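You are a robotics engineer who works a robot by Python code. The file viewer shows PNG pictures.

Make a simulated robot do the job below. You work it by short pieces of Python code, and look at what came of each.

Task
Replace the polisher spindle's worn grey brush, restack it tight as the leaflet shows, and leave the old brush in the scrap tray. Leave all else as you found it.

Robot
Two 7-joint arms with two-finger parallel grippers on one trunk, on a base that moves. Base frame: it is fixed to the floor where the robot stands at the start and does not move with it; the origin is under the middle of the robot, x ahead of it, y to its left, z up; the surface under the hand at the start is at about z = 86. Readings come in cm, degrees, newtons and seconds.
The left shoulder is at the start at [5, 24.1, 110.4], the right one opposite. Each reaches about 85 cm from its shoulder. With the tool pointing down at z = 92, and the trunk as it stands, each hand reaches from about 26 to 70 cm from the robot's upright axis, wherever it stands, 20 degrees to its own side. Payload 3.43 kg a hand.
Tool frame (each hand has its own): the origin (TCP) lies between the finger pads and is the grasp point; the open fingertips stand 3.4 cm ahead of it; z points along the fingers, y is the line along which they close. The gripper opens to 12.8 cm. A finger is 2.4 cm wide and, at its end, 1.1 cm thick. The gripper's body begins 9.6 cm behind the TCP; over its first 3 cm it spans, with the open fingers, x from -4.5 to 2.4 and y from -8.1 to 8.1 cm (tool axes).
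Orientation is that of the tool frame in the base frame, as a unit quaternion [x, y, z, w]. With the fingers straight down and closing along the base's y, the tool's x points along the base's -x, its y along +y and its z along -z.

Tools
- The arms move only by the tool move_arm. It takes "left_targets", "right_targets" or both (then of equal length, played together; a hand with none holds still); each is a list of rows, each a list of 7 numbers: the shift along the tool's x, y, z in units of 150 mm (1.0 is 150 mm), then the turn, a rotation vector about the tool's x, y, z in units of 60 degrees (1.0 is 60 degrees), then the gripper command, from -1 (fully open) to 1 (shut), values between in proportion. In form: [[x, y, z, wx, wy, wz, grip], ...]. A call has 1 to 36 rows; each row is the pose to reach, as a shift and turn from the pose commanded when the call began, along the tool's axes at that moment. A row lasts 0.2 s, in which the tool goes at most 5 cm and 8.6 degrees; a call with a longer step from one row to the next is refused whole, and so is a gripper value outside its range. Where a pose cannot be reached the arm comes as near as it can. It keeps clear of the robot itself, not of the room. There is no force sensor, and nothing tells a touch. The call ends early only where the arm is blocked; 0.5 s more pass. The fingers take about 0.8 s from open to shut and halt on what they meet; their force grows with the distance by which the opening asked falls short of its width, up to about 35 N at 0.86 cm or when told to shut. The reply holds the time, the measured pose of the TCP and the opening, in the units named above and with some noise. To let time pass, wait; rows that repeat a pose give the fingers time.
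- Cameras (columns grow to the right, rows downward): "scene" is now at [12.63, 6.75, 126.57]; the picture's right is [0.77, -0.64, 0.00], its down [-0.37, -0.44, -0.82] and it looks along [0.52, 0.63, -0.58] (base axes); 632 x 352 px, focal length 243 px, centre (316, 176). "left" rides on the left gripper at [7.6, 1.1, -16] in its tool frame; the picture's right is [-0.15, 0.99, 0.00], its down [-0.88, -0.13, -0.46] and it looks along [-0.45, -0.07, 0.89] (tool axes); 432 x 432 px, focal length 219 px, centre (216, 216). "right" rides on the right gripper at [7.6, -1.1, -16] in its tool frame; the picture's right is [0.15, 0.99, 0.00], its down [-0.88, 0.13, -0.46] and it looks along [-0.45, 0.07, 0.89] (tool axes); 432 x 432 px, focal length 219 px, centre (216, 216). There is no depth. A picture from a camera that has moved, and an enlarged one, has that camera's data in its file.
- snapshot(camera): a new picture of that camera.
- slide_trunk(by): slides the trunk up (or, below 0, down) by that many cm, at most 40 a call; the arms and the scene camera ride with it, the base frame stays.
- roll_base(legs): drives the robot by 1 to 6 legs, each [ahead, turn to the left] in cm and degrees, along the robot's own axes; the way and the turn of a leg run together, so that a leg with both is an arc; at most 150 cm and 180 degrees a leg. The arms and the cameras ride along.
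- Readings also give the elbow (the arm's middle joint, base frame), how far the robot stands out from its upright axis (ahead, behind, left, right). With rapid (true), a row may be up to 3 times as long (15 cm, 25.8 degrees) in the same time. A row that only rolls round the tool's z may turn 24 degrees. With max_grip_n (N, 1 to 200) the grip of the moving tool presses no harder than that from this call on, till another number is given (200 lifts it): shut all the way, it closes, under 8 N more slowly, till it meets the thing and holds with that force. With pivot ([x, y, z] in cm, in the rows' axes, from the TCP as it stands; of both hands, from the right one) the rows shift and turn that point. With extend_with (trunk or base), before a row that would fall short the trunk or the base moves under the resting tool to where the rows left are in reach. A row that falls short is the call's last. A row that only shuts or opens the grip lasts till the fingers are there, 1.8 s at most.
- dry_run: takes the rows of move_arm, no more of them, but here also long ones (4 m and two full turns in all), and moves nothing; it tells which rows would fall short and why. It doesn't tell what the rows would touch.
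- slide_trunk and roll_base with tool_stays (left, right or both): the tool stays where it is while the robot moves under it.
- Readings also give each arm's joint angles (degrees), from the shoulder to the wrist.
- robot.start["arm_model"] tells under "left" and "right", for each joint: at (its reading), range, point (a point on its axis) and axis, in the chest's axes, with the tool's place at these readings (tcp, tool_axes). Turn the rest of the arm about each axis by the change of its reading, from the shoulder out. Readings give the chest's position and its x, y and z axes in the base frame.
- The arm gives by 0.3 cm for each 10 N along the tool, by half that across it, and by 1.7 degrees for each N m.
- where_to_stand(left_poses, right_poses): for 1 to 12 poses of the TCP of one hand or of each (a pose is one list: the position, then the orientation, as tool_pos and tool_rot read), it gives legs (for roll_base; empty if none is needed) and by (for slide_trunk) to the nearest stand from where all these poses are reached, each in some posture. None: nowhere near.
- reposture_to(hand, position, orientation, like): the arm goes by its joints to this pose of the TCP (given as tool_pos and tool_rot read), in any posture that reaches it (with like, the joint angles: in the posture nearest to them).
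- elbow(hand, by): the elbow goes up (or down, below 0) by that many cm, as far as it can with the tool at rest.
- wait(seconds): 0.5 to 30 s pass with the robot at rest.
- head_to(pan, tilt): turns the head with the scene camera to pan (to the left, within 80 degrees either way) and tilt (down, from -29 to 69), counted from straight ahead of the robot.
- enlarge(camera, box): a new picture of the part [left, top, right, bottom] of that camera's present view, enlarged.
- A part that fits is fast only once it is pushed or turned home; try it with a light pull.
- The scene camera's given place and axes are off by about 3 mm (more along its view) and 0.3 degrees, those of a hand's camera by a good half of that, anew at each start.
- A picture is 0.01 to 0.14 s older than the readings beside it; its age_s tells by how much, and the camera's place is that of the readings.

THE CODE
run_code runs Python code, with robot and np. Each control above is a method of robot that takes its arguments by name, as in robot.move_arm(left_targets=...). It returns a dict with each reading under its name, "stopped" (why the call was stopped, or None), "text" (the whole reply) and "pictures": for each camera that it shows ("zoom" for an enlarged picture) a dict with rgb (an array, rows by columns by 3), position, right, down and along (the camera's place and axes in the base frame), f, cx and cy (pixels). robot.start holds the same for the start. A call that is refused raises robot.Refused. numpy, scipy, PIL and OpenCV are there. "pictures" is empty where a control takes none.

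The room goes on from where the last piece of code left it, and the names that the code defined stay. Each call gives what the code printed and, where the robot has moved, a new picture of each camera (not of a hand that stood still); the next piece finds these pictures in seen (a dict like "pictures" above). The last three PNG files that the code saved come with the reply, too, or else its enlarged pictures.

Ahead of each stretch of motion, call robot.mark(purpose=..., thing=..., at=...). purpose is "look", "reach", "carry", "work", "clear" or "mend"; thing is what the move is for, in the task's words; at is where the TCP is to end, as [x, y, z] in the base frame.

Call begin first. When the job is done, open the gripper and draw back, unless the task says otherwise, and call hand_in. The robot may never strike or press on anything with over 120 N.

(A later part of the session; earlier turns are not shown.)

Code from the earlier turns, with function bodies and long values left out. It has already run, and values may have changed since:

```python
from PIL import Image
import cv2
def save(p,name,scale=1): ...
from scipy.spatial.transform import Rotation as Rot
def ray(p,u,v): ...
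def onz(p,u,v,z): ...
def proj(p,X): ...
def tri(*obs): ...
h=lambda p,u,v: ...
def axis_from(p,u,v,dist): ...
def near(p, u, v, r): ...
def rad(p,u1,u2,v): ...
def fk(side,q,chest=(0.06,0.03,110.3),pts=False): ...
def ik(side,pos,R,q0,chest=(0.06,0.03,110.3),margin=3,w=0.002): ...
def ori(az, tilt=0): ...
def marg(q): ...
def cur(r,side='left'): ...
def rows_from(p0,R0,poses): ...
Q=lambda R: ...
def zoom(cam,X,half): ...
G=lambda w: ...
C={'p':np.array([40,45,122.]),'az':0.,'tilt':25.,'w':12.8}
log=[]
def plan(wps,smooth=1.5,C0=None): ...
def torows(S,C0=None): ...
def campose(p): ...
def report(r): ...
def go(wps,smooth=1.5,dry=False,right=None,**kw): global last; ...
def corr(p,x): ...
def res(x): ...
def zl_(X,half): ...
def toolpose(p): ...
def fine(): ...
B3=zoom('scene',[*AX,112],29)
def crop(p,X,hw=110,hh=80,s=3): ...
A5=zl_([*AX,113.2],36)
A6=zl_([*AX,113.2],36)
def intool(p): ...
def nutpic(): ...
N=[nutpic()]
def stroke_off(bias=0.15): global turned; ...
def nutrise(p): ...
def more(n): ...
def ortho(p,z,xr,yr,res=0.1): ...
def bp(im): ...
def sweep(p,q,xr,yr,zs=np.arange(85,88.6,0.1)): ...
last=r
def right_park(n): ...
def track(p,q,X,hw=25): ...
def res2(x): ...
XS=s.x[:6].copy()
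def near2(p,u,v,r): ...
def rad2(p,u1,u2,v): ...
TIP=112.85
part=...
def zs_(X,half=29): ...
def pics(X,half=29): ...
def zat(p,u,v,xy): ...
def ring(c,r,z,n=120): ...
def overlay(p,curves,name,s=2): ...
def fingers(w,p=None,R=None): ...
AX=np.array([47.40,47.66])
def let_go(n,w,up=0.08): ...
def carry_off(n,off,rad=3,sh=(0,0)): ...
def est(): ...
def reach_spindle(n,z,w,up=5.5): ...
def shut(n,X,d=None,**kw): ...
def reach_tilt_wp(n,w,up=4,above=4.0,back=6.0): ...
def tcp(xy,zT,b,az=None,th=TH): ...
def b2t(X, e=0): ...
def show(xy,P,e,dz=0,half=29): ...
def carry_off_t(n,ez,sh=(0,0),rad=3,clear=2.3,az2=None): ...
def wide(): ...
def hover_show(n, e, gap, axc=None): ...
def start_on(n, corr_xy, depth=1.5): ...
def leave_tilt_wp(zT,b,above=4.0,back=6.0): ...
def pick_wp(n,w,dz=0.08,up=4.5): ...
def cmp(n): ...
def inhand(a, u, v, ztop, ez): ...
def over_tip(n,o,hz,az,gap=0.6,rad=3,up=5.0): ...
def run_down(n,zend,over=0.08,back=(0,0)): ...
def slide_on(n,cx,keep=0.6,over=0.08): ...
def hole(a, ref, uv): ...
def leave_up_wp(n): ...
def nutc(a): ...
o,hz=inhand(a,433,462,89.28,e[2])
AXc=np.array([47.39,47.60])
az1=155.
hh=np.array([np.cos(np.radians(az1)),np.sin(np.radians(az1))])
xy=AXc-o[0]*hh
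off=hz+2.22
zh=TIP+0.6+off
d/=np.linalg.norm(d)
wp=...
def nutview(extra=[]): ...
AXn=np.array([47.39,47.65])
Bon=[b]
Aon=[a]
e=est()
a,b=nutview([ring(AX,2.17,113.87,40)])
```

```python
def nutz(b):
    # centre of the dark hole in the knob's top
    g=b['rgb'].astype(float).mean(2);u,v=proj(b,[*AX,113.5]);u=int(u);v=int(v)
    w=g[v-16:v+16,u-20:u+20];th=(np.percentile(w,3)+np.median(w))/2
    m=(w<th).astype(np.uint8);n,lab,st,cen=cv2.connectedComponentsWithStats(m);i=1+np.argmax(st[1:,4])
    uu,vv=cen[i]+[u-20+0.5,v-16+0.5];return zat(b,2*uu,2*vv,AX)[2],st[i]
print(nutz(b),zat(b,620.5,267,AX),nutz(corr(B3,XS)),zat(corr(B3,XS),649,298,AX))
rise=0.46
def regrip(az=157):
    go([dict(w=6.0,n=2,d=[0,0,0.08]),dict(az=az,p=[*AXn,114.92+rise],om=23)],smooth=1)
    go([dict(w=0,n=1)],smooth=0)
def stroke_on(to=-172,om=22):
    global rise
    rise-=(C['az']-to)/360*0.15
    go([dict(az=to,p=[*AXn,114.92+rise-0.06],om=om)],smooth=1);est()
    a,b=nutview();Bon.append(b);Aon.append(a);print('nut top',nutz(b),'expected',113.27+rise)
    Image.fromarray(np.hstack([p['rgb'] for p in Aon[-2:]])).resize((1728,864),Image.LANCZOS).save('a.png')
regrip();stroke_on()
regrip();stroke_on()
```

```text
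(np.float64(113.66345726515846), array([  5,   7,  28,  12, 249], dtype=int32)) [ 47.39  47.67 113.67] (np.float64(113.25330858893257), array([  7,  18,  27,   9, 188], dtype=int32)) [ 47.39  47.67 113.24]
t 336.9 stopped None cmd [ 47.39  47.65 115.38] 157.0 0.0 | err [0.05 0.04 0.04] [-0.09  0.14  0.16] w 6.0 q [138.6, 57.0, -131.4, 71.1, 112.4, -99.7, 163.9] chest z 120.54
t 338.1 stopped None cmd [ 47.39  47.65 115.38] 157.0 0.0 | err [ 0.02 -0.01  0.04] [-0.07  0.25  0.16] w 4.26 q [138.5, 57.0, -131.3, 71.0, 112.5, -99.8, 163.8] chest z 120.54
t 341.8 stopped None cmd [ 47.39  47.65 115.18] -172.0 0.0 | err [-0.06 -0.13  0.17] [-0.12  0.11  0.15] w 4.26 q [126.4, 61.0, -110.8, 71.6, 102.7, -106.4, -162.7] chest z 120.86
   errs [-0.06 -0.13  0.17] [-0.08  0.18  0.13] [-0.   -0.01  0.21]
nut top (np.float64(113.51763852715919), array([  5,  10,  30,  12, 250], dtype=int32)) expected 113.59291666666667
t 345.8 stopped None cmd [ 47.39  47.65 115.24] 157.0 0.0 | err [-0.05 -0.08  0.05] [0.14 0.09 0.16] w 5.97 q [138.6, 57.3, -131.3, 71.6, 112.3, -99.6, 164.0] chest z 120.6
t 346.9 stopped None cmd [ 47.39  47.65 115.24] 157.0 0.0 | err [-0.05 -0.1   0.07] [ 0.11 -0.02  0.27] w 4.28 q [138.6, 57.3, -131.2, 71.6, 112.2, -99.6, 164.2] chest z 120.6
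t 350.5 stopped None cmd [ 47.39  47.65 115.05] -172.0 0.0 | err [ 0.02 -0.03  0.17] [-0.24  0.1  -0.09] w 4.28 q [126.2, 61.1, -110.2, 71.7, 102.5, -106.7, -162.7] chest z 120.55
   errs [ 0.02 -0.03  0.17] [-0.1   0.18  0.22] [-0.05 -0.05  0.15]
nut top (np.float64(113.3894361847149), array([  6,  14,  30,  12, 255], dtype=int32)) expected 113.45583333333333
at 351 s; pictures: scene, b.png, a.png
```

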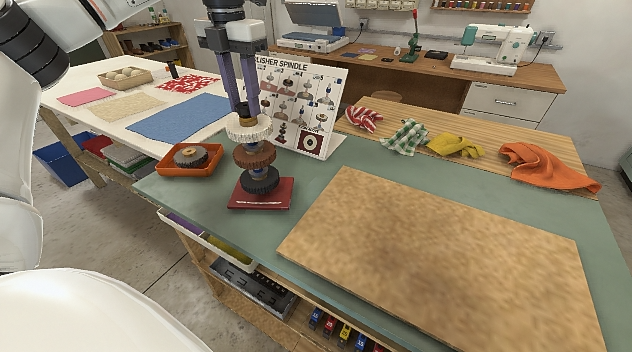

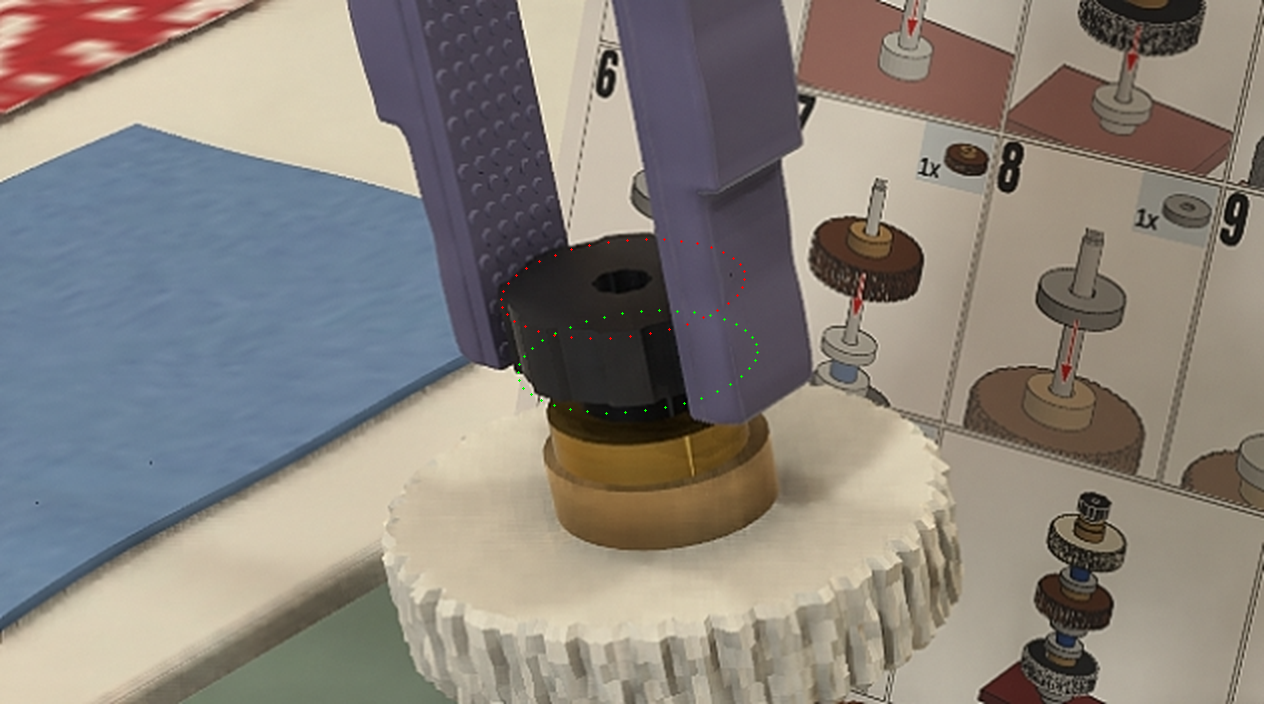

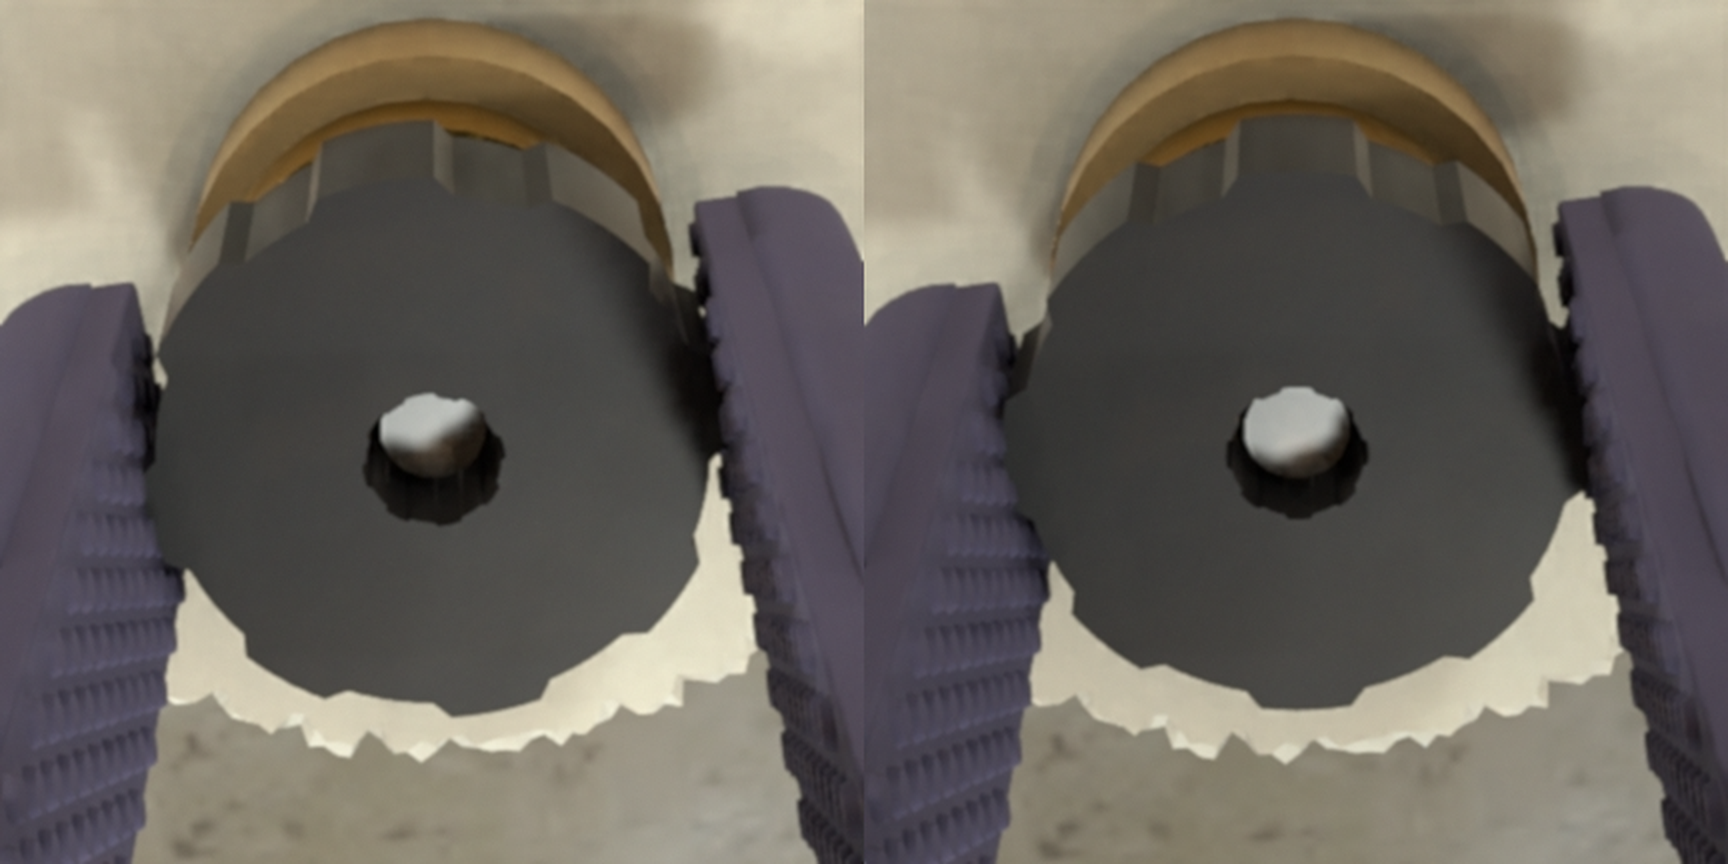

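```python
rise=0.14
def phase(a):
    # angle of the knob's flutes in the hand (mod 45), from its far outline
    g=a['rgb'].astype(np.float32).mean(2);th=np.radians(np.arange(125,235.1,1.0));rs=np.arange(1.7,2.5,0.01)
    P=np.stack([np.outer(np.cos(th),rs),np.outer(np.sin(th),rs),np.full((len(th),len(rs)),1.67)],-1)
    uv=(proj(a,P)-0.5).astype(np.float32);s_=cv2.remap(g,uv[...,0],uv[...,1],cv2.INTER_LINEAR)
    rr=rs[np.argmax(s_>130,1)];A_=np.c_[np.ones_like(th),np.cos(th),np.sin(th),np.cos(8*th),np.sin(8*th)]
    c=np.linalg.lstsq(A_,rr,rcond=None)[0];return np.degrees(np.arctan2(c[4],c[3]))/8,np.hypot(c[3],c[4])
def rollerr():
    p,R=cur(last);e1=np.degrees(Rot.from_matrix(R@ori(C['az']).T).as_rotvec())[2]
    _,R2=toolpose(robot.snapshot(camera='left')['pictures']['left']);e2=np.degrees(Rot.from_matrix(R2@ori(C['az']).T).as_rotvec())[2]
    return round(e1,2),round(e2,2)
print([phase(x) for x in Aon])
regrip();ph0=phase(intool(nutpic()))[0];print('phase',ph0)
Pl0=zs_([*AX,89])
def turn(by,om):
    global rise
    rise=max(rise-by/360*0.15,0)
    go([dict(az=C['az']-by,p=[*AXn,114.92+rise-0.02],om=om)],smooth=1)
    a=intool(nutpic());sl=(phase(a)[0]-ph0+22.5)%45-22.5;re=rollerr();print('   roll err',re,'slip',round(sl,1));return np.mean(re),sl
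re,sl=turn(250,22)
while abs(re)<0.6 and abs(sl)<2 and C['az']>-165:
    re,sl=turn(min(26.4,C['az']+172),8)
a,b=nutview();print(nutz(b))
```

```text
[(np.float64(-18.571252091564283), np.float64(0.08145415397684513)), (np.float64(-18.563760226715807), np.float64(0.08037684470982193)), (np.float64(-4.687935069016812), np.float64(0.0809950949060133)), (np.float64(5.743666676112085), np.float64(0.07882117580582462))]
t 354.6 stopped None cmd [ 47.39  47.65 115.06] 157.0 0.0 | err [0.   0.15 0.  ] [-0.09  0.14  0.04] w 5.98 q [138.9, 57.3, -131.8, 71.4, 112.5, -99.4, 163.7] chest z 120.48
t 355.9 stopped None cmd [ 47.39  47.65 115.06] 157.0 0.0 | err [-0.12 -0.02 -0.03] [-0.29  0.29 -0.18] w 4.25 q [138.6, 57.2, -131.6, 71.4, 112.5, -99.4, 163.6] chest z 120.48
phase 20.511332632763427
t 358.9 stopped None cmd [ 47.39  47.65 114.94] -93.0 0.0 | err [-0.02 -0.09 -0.08] [-0.   -0.16 -0.4 ] w 4.25 q [129.4, 60.8, -115.3, 72.2, 104.7, -104.6, -84.2] chest z 120.44
   roll err (np.float64(-0.4), np.float64(-0.57)) slip 0.1
t 360.1 stopped None cmd [ 47.39  47.65 114.92] -119.4 0.0 | err [-0.06 -0.07 -0.07] [-0.26 -0.02 -0.09] w 4.25 q [127.1, 61.0, -111.9, 71.6, 103.5, -105.9, -110.3] chest z 120.46
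   roll err (np.float64(-0.09), np.float64(-0.18)) slip 0.1
t 361.3 stopped None cmd [ 47.39  47.65 114.91] -145.8 0.0 | err [-0.1   0.01  0.08] [-0.43  0.23 -0.23] w 4.25 q [126.4, 61.3, -110.8, 71.9, 102.9, -106.3, -136.6] chest z 120.46
   roll err (np.float64(-0.23), np.float64(-0.13)) slip -0.3
t 362.5 stopped None cmd [ 47.39  47.65 114.9 ] -172.0 0.0 | err [-0.12  0.06  0.08] [-0.13  0.22  0.15] w 4.25 q [126.5, 61.3, -111.0, 71.9, 102.9, -106.2, -162.7] chest z 120.44
   roll err (np.float64(0.15), np.float64(0.02)) slip -0.3
(np.float64(113.26352432758196), array([  7,  17,  29,  12, 243], dtype=int32))
at 362 s; pictures: scene, left, a.png, b.png
```

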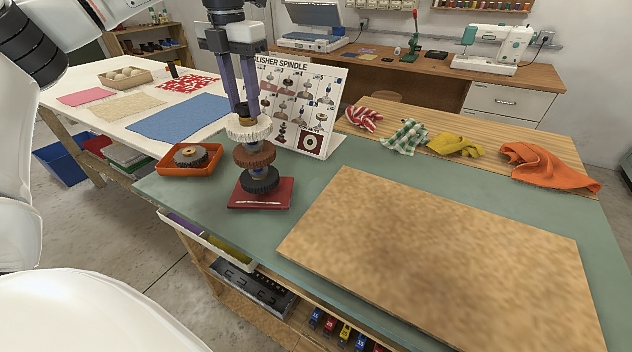

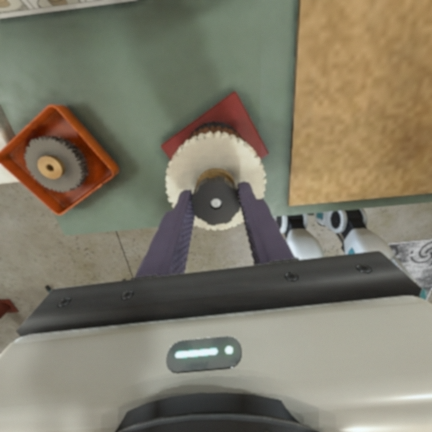

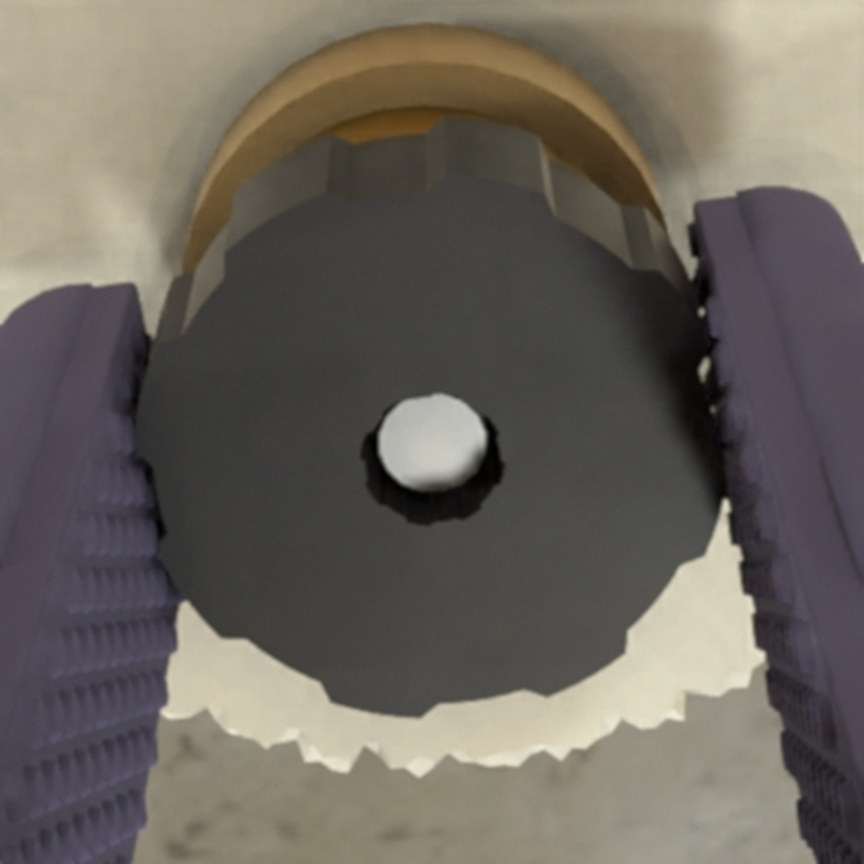

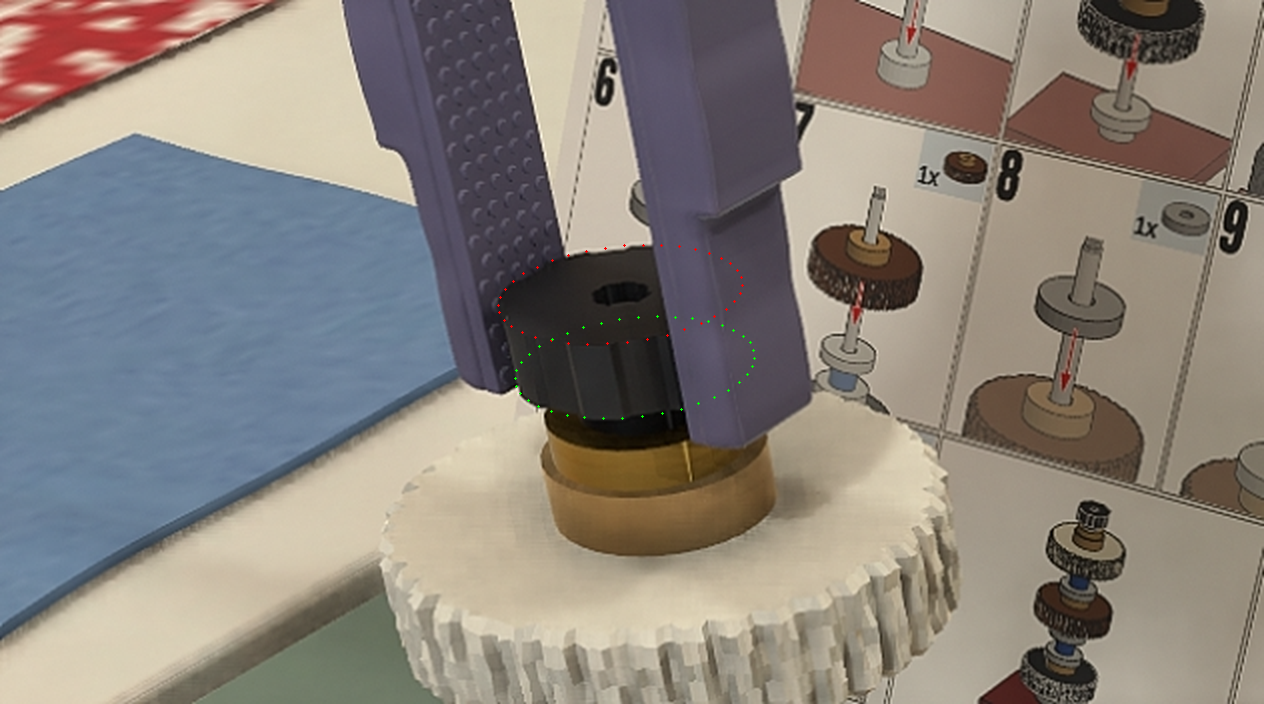

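```python
rise=0.03
regrip(az=90);ph0=phase(intool(nutpic()))[0];print('phase',ph0,rollerr())
re,sl=0,0
while re<0.6 and abs(sl)<2 and C['az']>-165:
    re,sl=turn(min(26.2,C['az']+172),8)
a,b=nutview();print(nutz(b))
Pl1=zs_([*AX,89]);Image.fromarray(np.vstack([Pl0['rgb'],Pl1['rgb']])).save('c.png')
```

```text
t 365.9 stopped None cmd [ 47.39  47.65 114.95] 90.0 0.0 | err [0.12 0.02 0.05] [ 0.08 -0.08  0.4 ] w 5.97 q [135.1, 58.7, -125.5, 71.7, 109.1, -101.1, 98.1] chest z 120.53
t 366.9 stopped None cmd [ 47.39  47.65 114.95] 90.0 0.0 | err [0.1  0.07 0.03] [0.24 0.08 0.16] w 4.14 q [134.9, 58.6, -125.4, 71.6, 109.1, -101.3, 98.0] chest z 120.53
phase 13.316133934559826 (np.float64(0.16), np.float64(0.17))
t 368.2 stopped None cmd [ 47.39  47.65 114.92] 63.8 0.0 | err [0.14 0.05 0.05] [ 0.16 -0.04  0.05] w 4.14 q [134.3, 59.0, -124.1, 71.8, 108.4, -101.7, 72.0] chest z 120.53
   roll err (np.float64(0.05), np.float64(-0.04)) slip 0.1
t 369.6 stopped None cmd [ 47.39  47.65 114.91] 37.599999999999994 0.0 | err [ 0.13 -0.04  0.13] [ 0.18 -0.18 -0.15] w 4.14 q [132.1, 59.7, -120.3, 71.9, 106.6, -102.9, 46.0] chest z 120.53
   roll err (np.float64(-0.15), np.float64(-0.17)) slip 0.0
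t 370.8 stopped None cmd [ 47.39  47.65 114.9 ] 11.399999999999995 0.0 | err [ 0.15 -0.08  0.12] [ 0.14 -0.22  0.19] w 4.14 q [131.8, 59.8, -119.6, 71.8, 106.4, -103.2, 20.1] chest z 120.45
   roll err (np.float64(0.19), np.float64(-0.08)) slip 0.3
t 372.1 stopped None cmd [ 47.39  47.65 114.9 ] -14.800000000000004 0.0 | err [ 0.14 -0.07  0.1 ] [ 0.1  -0.13 -0.02] w 4.14 q [131.5, 60.0, -119.0, 72.0, 106.2, -103.3, -6.0] chest z 120.45
   roll err (np.float64(-0.02), np.float64(-0.04)) slip 0.1
t 373.6 stopped None cmd [ 47.39  47.65 114.9 ] -41.0 0.0 | err [ 0.12 -0.11  0.09] [-0.08 -0.21  0.04] w 4.14 q [130.8, 60.1, -118.0, 71.9, 105.8, -103.6, -32.3] chest z 120.46
   roll err (np.float64(0.04), np.float64(-0.19)) slip 0.1
t 374.8 stopped None cmd [ 47.39  47.65 114.9 ] -67.2 0.0 | err [ 0.   -0.23  0.07] [-0.22 -0.13  0.71] w 4.14 q [128.8, 60.8, -114.6, 72.0, 104.4, -104.7, -57.3] chest z 120.46
   roll err (np.float64(0.71), np.float64(0.67)) slip 0.1
(np.float64(113.52023912772448), array([ 20,   0,  20,  32, 528], dtype=int32))
at 375 s; pictures: scene, left, a.png, b.png, c.png
```

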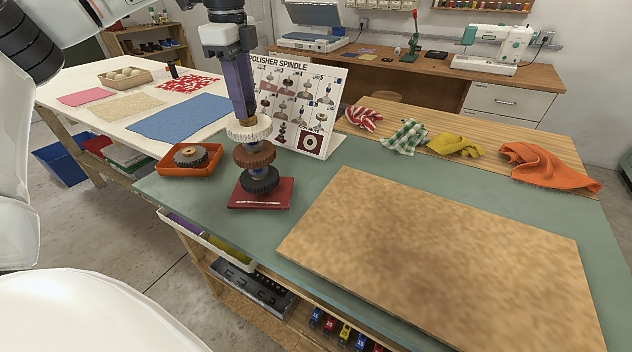

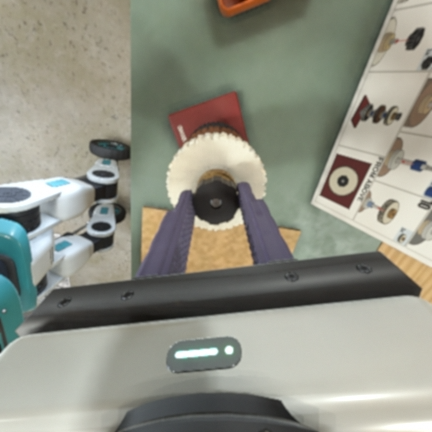

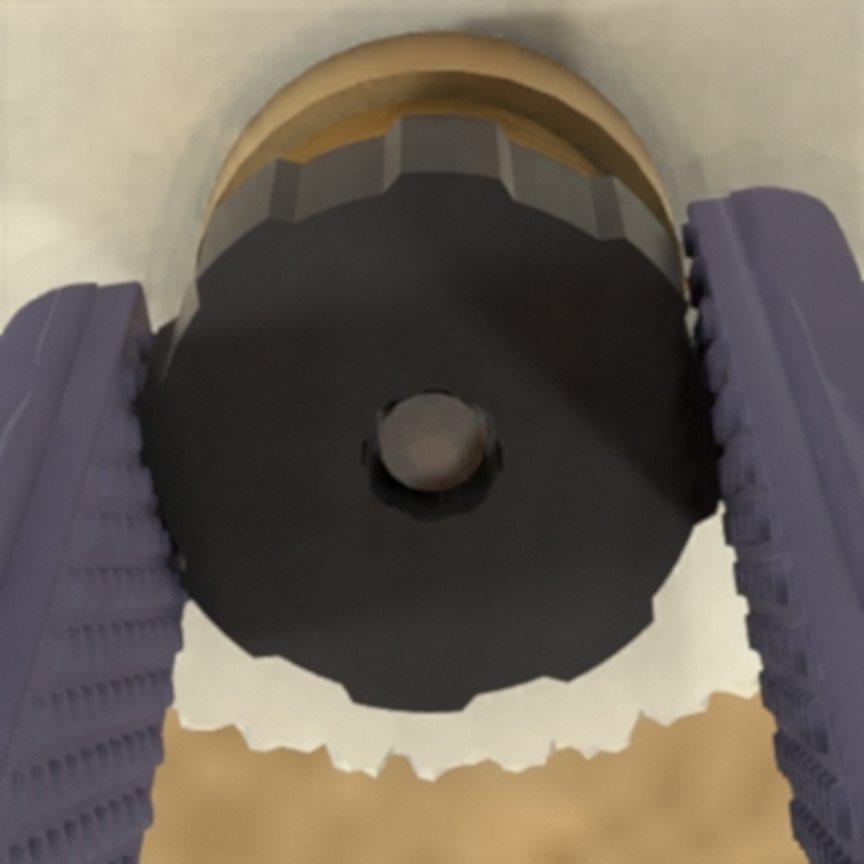

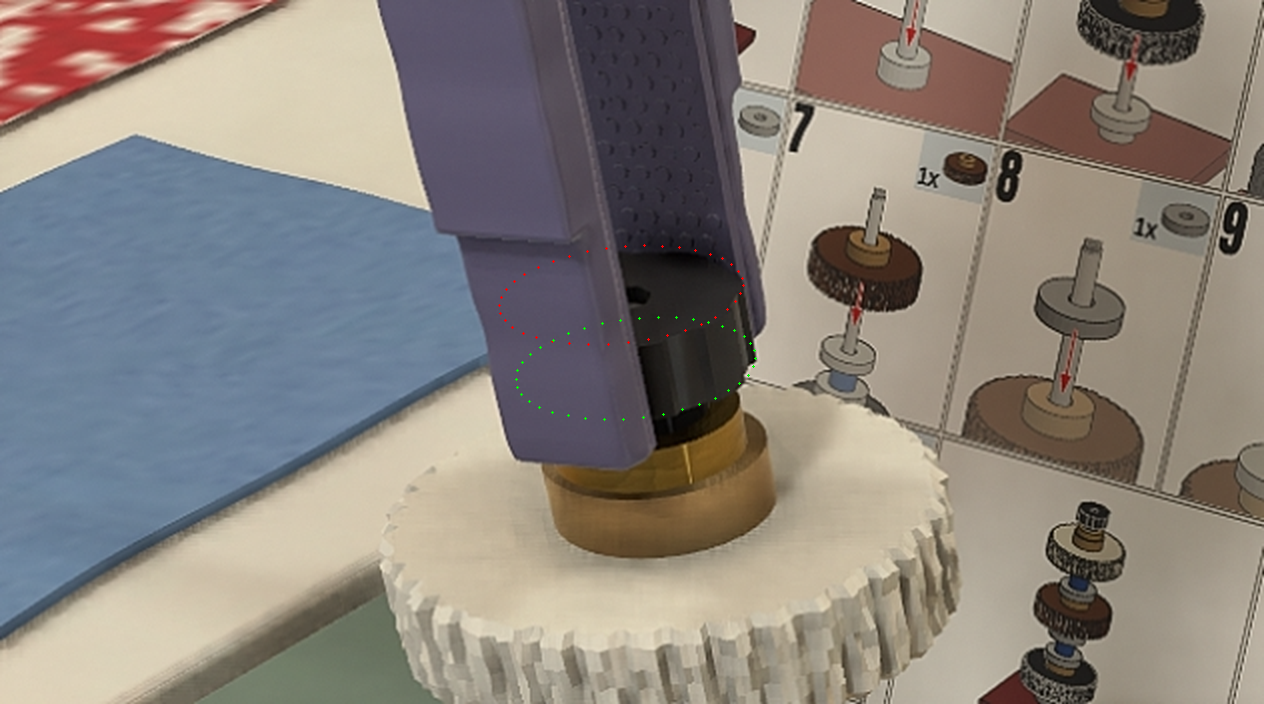

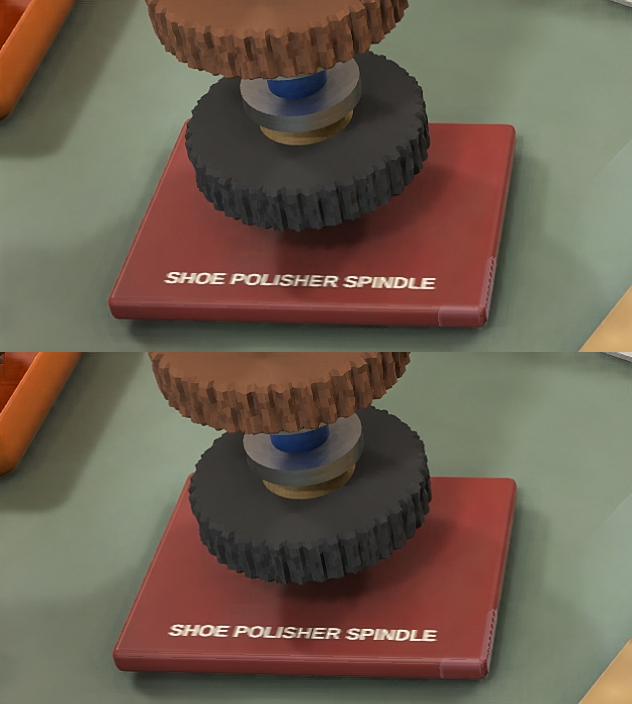

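```python
re,sl=turn(12,5)
print(last['left_tool_pos'],last['left_grip_width'])
```

```text
t 375.8 stopped None cmd [ 47.39  47.65 114.9 ] -79.2 0.0 | err [-0.03 -0.22  0.07] [-0.31 -0.19  0.81] w 4.13 q [129.3, 60.8, -115.5, 72.1, 104.8, -104.5, -69.4] chest z 120.51
   roll err (np.float64(0.81), np.float64(0.67)) slip -0.6
[47.36, 47.43, 114.97] 4.13
at 376 s; pictures: scene, left, 632_zoom.png
```

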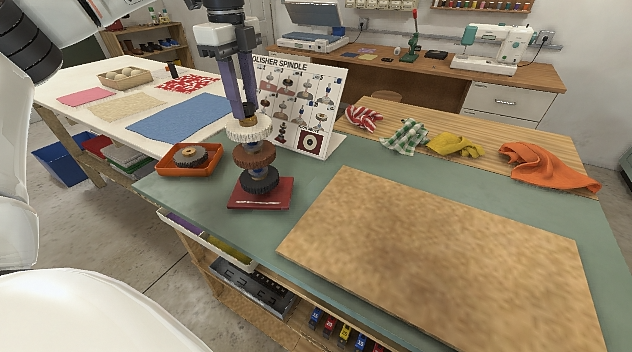

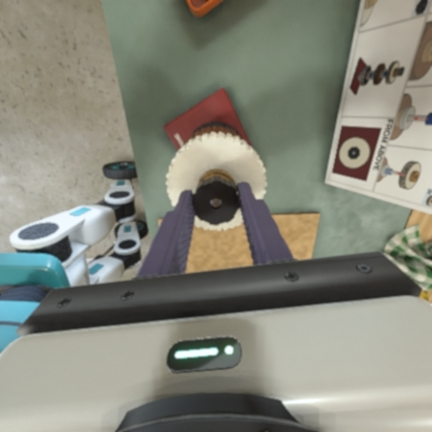

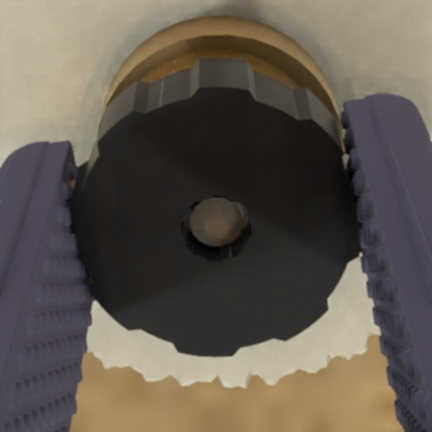

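```python
re,sl=turn(15,5)
print(last['left_tool_pos'],last['left_grip_width'])
```

```text
t 377.0 stopped None cmd [ 47.39  47.65 114.9 ] -94.2 0.0 | err [-0.03 -0.19  0.07] [-0.16  0.01  0.88] w 4.13 q [128.0, 60.7, -113.6, 71.6, 104.0, -105.3, -84.3] chest z 120.5
   roll err (np.float64(0.88), np.float64(0.77)) slip -1.9
[47.36, 47.46, 114.97] 4.13
at 377 s; pictures: scene, left, 636_zoom.png
```

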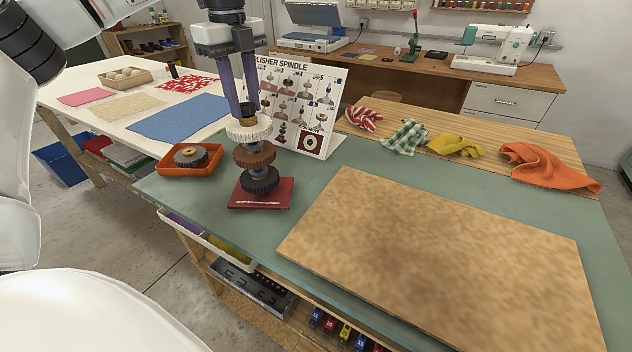

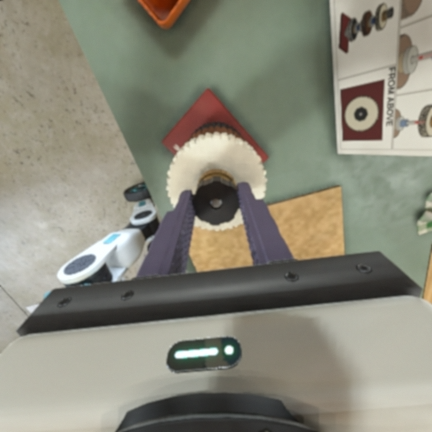

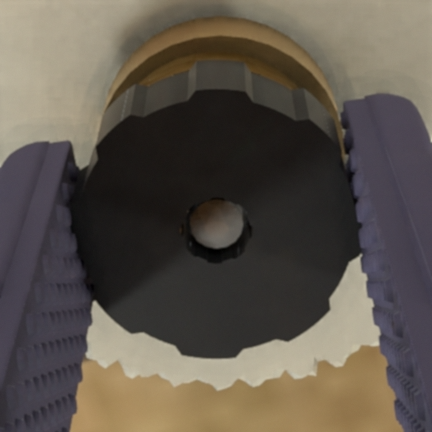

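```python
re,sl=turn(15,5)
print(last['left_tool_pos'],last['left_grip_width'])
```

```text
t 378.1 stopped None cmd [ 47.39  47.65 114.9 ] -109.2 0.0 | err [ 0.07 -0.16  0.05] [-0.2   0.28  1.22] w 4.15 q [128.9, 60.5, -114.8, 71.5, 104.6, -105.1, -99.1] chest z 120.36
   roll err (np.float64(1.22), np.float64(1.1)) slip -2.6
[47.46, 47.49, 114.95] 4.15
at 378 s; pictures: scene, left, 640_zoom.png
```

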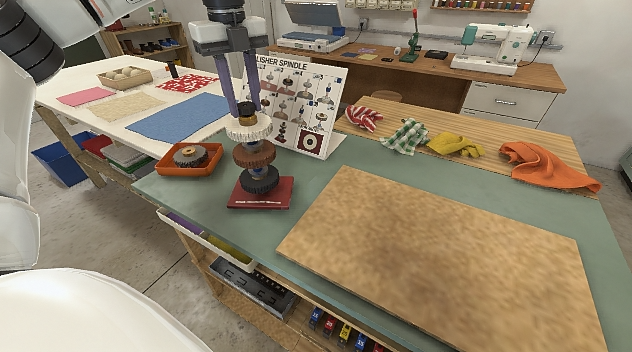

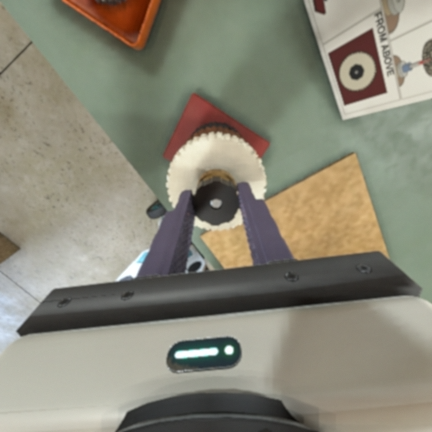

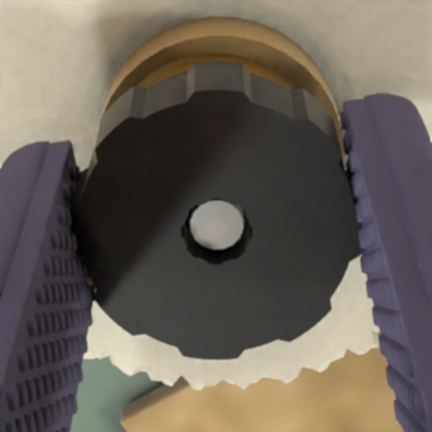

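```python
re,sl=turn(15,5)
print(last['left_tool_pos'],last['left_grip_width'])
```

```text
t 379.2 stopped None cmd [ 47.39  47.65 114.9 ] -124.2 0.0 | err [ 0.07 -0.14  0.04] [-0.21  0.15  1.33] w 4.19 q [127.8, 60.8, -112.9, 71.6, 103.7, -105.7, -113.7] chest z 120.37
   roll err (np.float64(1.33), np.float64(1.38)) slip -3.7
[47.46, 47.51, 114.94] 4.19
at 379 s; pictures: scene, left, 644_zoom.png
```

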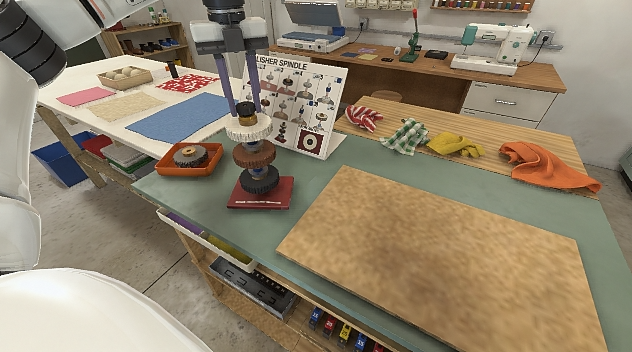

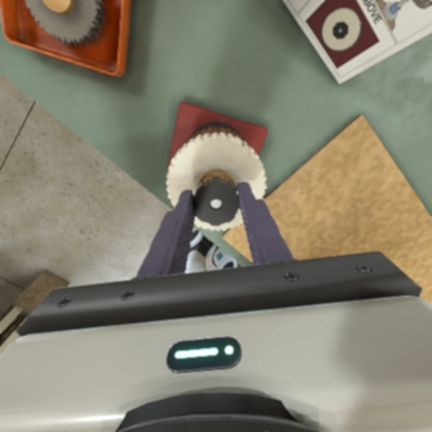

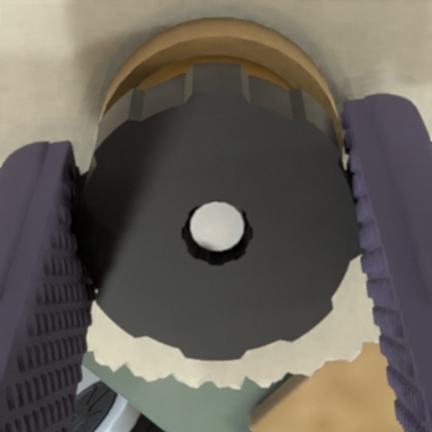

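```python
for i,(c,(p,R),cp) in enumerate(log):
    e=np.degrees(Rot.from_matrix(R@ori(c['az']).T).as_rotvec())
    if i<14 or i>len(log)-12: print(i,np.round(c['p'],2),round(c['az'],1),c['tilt'],c['w'],np.round(e,2))
z=robot.enlarge(camera='scene',box=[245,50,355,160])['pictures']['zoom']
save(z,'leaf.png',2)
```

```text
at 379 s; pictures: leaf.png
```

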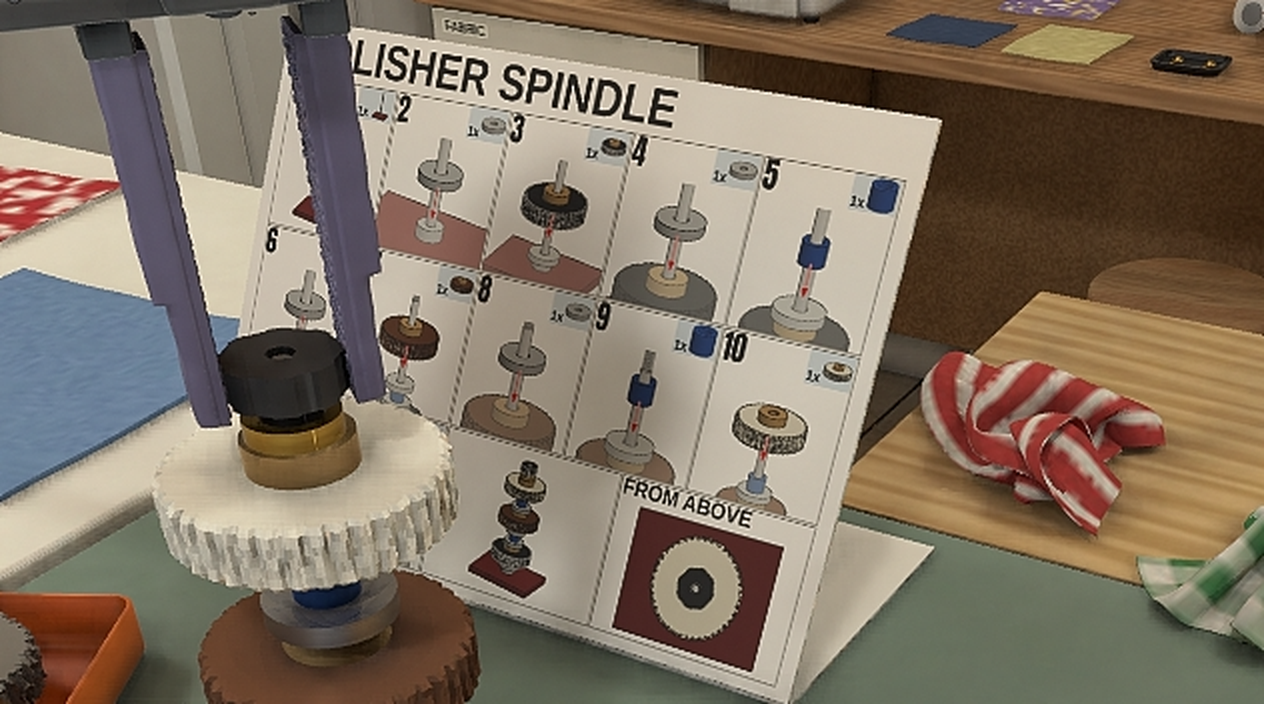

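```python
re,sl=turn(15,5)
print(last['left_tool_pos'],last['left_grip_width'])
```

```text
t 380.2 stopped None cmd [ 47.39  47.65 114.9 ] -139.2 0.0 | err [ 0.07 -0.14  0.04] [-0.04  0.11  1.65] w 4.19 q [126.6, 61.0, -111.1, 71.6, 102.9, -106.3, -128.1] chest z 120.37
   roll err (np.float64(1.65), np.float64(1.7)) slip -3.9
[47.46, 47.51, 114.94] 4.19
at 380 s; pictures: scene, left, 649_zoom.png
```

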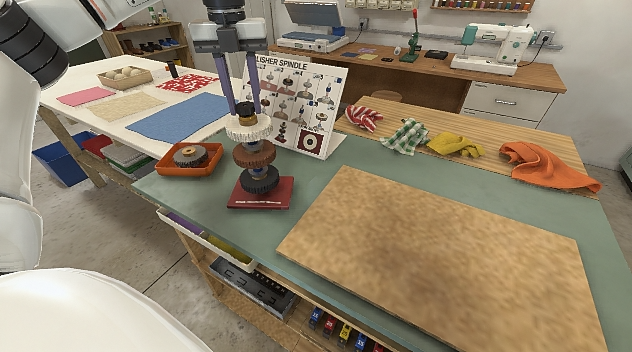

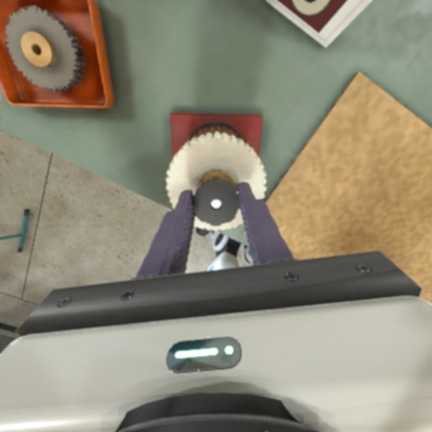

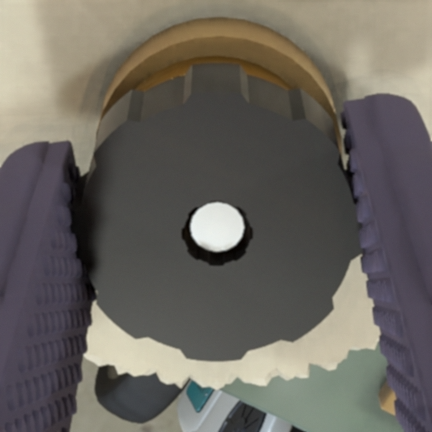

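```python
re,sl=turn(15,5)
print(last['left_tool_pos'],last['left_grip_width'])
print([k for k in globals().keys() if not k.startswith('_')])
```

```text
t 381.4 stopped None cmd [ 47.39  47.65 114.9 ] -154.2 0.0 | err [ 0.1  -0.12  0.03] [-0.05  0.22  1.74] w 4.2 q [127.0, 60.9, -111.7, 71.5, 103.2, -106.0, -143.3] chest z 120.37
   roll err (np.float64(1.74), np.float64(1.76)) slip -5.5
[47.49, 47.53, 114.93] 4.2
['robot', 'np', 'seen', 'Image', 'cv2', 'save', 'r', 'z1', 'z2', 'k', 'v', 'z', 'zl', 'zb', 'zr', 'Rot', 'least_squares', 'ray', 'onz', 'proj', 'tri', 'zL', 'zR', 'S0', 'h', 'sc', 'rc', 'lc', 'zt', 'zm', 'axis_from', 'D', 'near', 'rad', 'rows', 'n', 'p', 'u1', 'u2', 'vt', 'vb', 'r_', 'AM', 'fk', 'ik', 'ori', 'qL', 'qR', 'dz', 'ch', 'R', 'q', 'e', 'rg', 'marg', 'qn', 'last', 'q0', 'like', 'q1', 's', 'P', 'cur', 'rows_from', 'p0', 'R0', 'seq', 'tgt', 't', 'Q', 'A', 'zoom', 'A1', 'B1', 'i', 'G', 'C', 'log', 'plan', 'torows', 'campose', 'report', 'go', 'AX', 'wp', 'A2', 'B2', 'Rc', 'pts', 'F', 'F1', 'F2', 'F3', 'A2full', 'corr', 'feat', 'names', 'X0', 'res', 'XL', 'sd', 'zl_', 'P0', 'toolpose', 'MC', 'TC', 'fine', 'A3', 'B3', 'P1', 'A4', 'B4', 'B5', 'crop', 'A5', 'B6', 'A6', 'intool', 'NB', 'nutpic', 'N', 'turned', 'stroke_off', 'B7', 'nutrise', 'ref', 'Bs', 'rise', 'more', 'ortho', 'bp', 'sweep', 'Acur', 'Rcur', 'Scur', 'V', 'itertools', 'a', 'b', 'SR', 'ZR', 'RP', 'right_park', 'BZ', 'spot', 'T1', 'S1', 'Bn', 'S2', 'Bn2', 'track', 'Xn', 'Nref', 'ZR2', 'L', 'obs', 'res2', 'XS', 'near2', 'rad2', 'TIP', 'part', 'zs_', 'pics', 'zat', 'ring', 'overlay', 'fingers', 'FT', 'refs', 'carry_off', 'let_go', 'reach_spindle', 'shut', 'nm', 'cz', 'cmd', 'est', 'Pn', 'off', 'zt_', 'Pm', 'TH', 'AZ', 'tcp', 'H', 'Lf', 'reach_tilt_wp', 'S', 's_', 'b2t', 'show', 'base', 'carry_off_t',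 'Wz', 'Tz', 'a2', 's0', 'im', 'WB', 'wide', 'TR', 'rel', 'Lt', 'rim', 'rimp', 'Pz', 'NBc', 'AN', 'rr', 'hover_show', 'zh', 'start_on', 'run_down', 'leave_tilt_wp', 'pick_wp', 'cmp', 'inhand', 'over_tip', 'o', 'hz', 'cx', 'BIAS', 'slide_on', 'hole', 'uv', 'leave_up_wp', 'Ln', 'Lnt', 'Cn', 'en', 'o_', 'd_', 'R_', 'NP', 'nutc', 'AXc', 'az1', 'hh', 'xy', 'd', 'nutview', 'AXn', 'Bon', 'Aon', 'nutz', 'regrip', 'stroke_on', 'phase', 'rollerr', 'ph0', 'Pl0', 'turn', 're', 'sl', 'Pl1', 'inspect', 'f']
at 381 s; pictures: scene, left, 653_zoom.png
```

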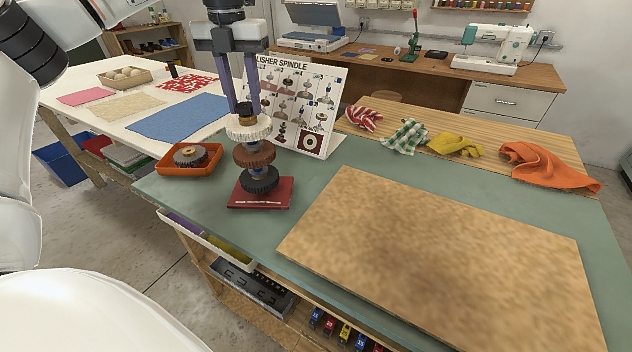

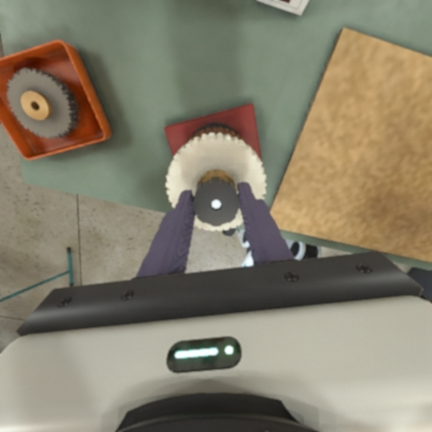

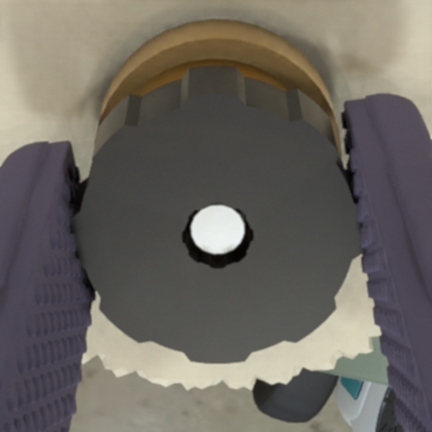

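```python
def d_(x):
    if isinstance(x,dict): return 'dict '+str(list(x.keys()))[:120]
    if isinstance(x,(list,tuple)): return 'list %d of '%len(x)+(d_(x[0]) if len(x) else '')
    if isinstance(x,np.ndarray): return 'arr '+str(x.shape)
    return repr(x)[:80]
for k_ in ['N','Nref','NB','turned','ref','Bs','B5','B6','B7','A5','A6','Bon','Aon','rise','ph0','NP']:
    print(k_,d_(globals()[k_]))
```

```text
N list 5 of dict ['position', 'right', 'down', 'along', 'f', 'cx', 'cy', 'age_s', 'rgb']
Nref dict ['position', 'right', 'down', 'along', 'f', 'cx', 'cy', 'age_s', 'rgb']
NB list 4 of 180
turned 1636.0
ref np.float64(105.61538461538461)
Bs list 4 of dict ['position', 'right', 'down', 'along', 'f', 'cx', 'cy', 'age_s', 'rgb']
B5 dict ['position', 'right', 'down', 'along', 'f', 'cx', 'cy', 'age_s', 'rgb']
B6 dict ['position', 'right', 'down', 'along', 'f', 'cx', 'cy', 'age_s', 'rgb']
B7 dict ['position', 'right', 'down', 'along', 'f', 'cx', 'cy', 'age_s', 'rgb']
A5 dict ['position', 'right', 'down', 'along', 'f', 'cx', 'cy', 'age_s', 'rgb']
A6 dict ['position', 'right', 'down', 'along', 'f', 'cx', 'cy', 'age_s', 'rgb']
Bon list 4 of dict ['position', 'right', 'down', 'along', 'f', 'cx', 'cy', 'age_s', 'rgb']
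Aon list 4 of dict ['position', 'right', 'down', 'along', 'f', 'cx', 'cy', 'age_s', 'rgb']
rise 0
ph0 np.float64(13.316133934559826)
NP arr (2,)
at 381 s; pictures: none, as the robot has not moved
```

```python
now=nutpic()
ims=[N[0]['rgb'],N[1]['rgb'],now['rgb']]
Image.fromarray(np.hstack(ims)).save('cmp.png')
print([i.shape for i in ims])
for nm_ in ['A5','A6','B5','B6','B7']:
    print(nm_,globals()[nm_]['rgb'].shape,np.round(globals()[nm_]['position'],1),round(globals()[nm_]['f']))
Image.fromarray(np.hstack([A5['rgb'],A6['rgb']])).save('cmp2.png')
```

```text
[(432, 432, 3), (432, 432, 3), (432, 432, 3)]
A5 (432, 432, 3) [ 42.8  54.  130.8] 1312
A6 (432, 432, 3) [ 54.   43.5 130.9] 1312
B5 (352, 632, 3) [ 12.6   6.7 136.7] 1475
B6 (352, 632, 3) [ 12.6   6.8 136.8] 1475
B7 (352, 632, 3) [ 12.6   6.7 136.8] 1475
at 381 s; pictures: cmp.png, cmp2.png
```

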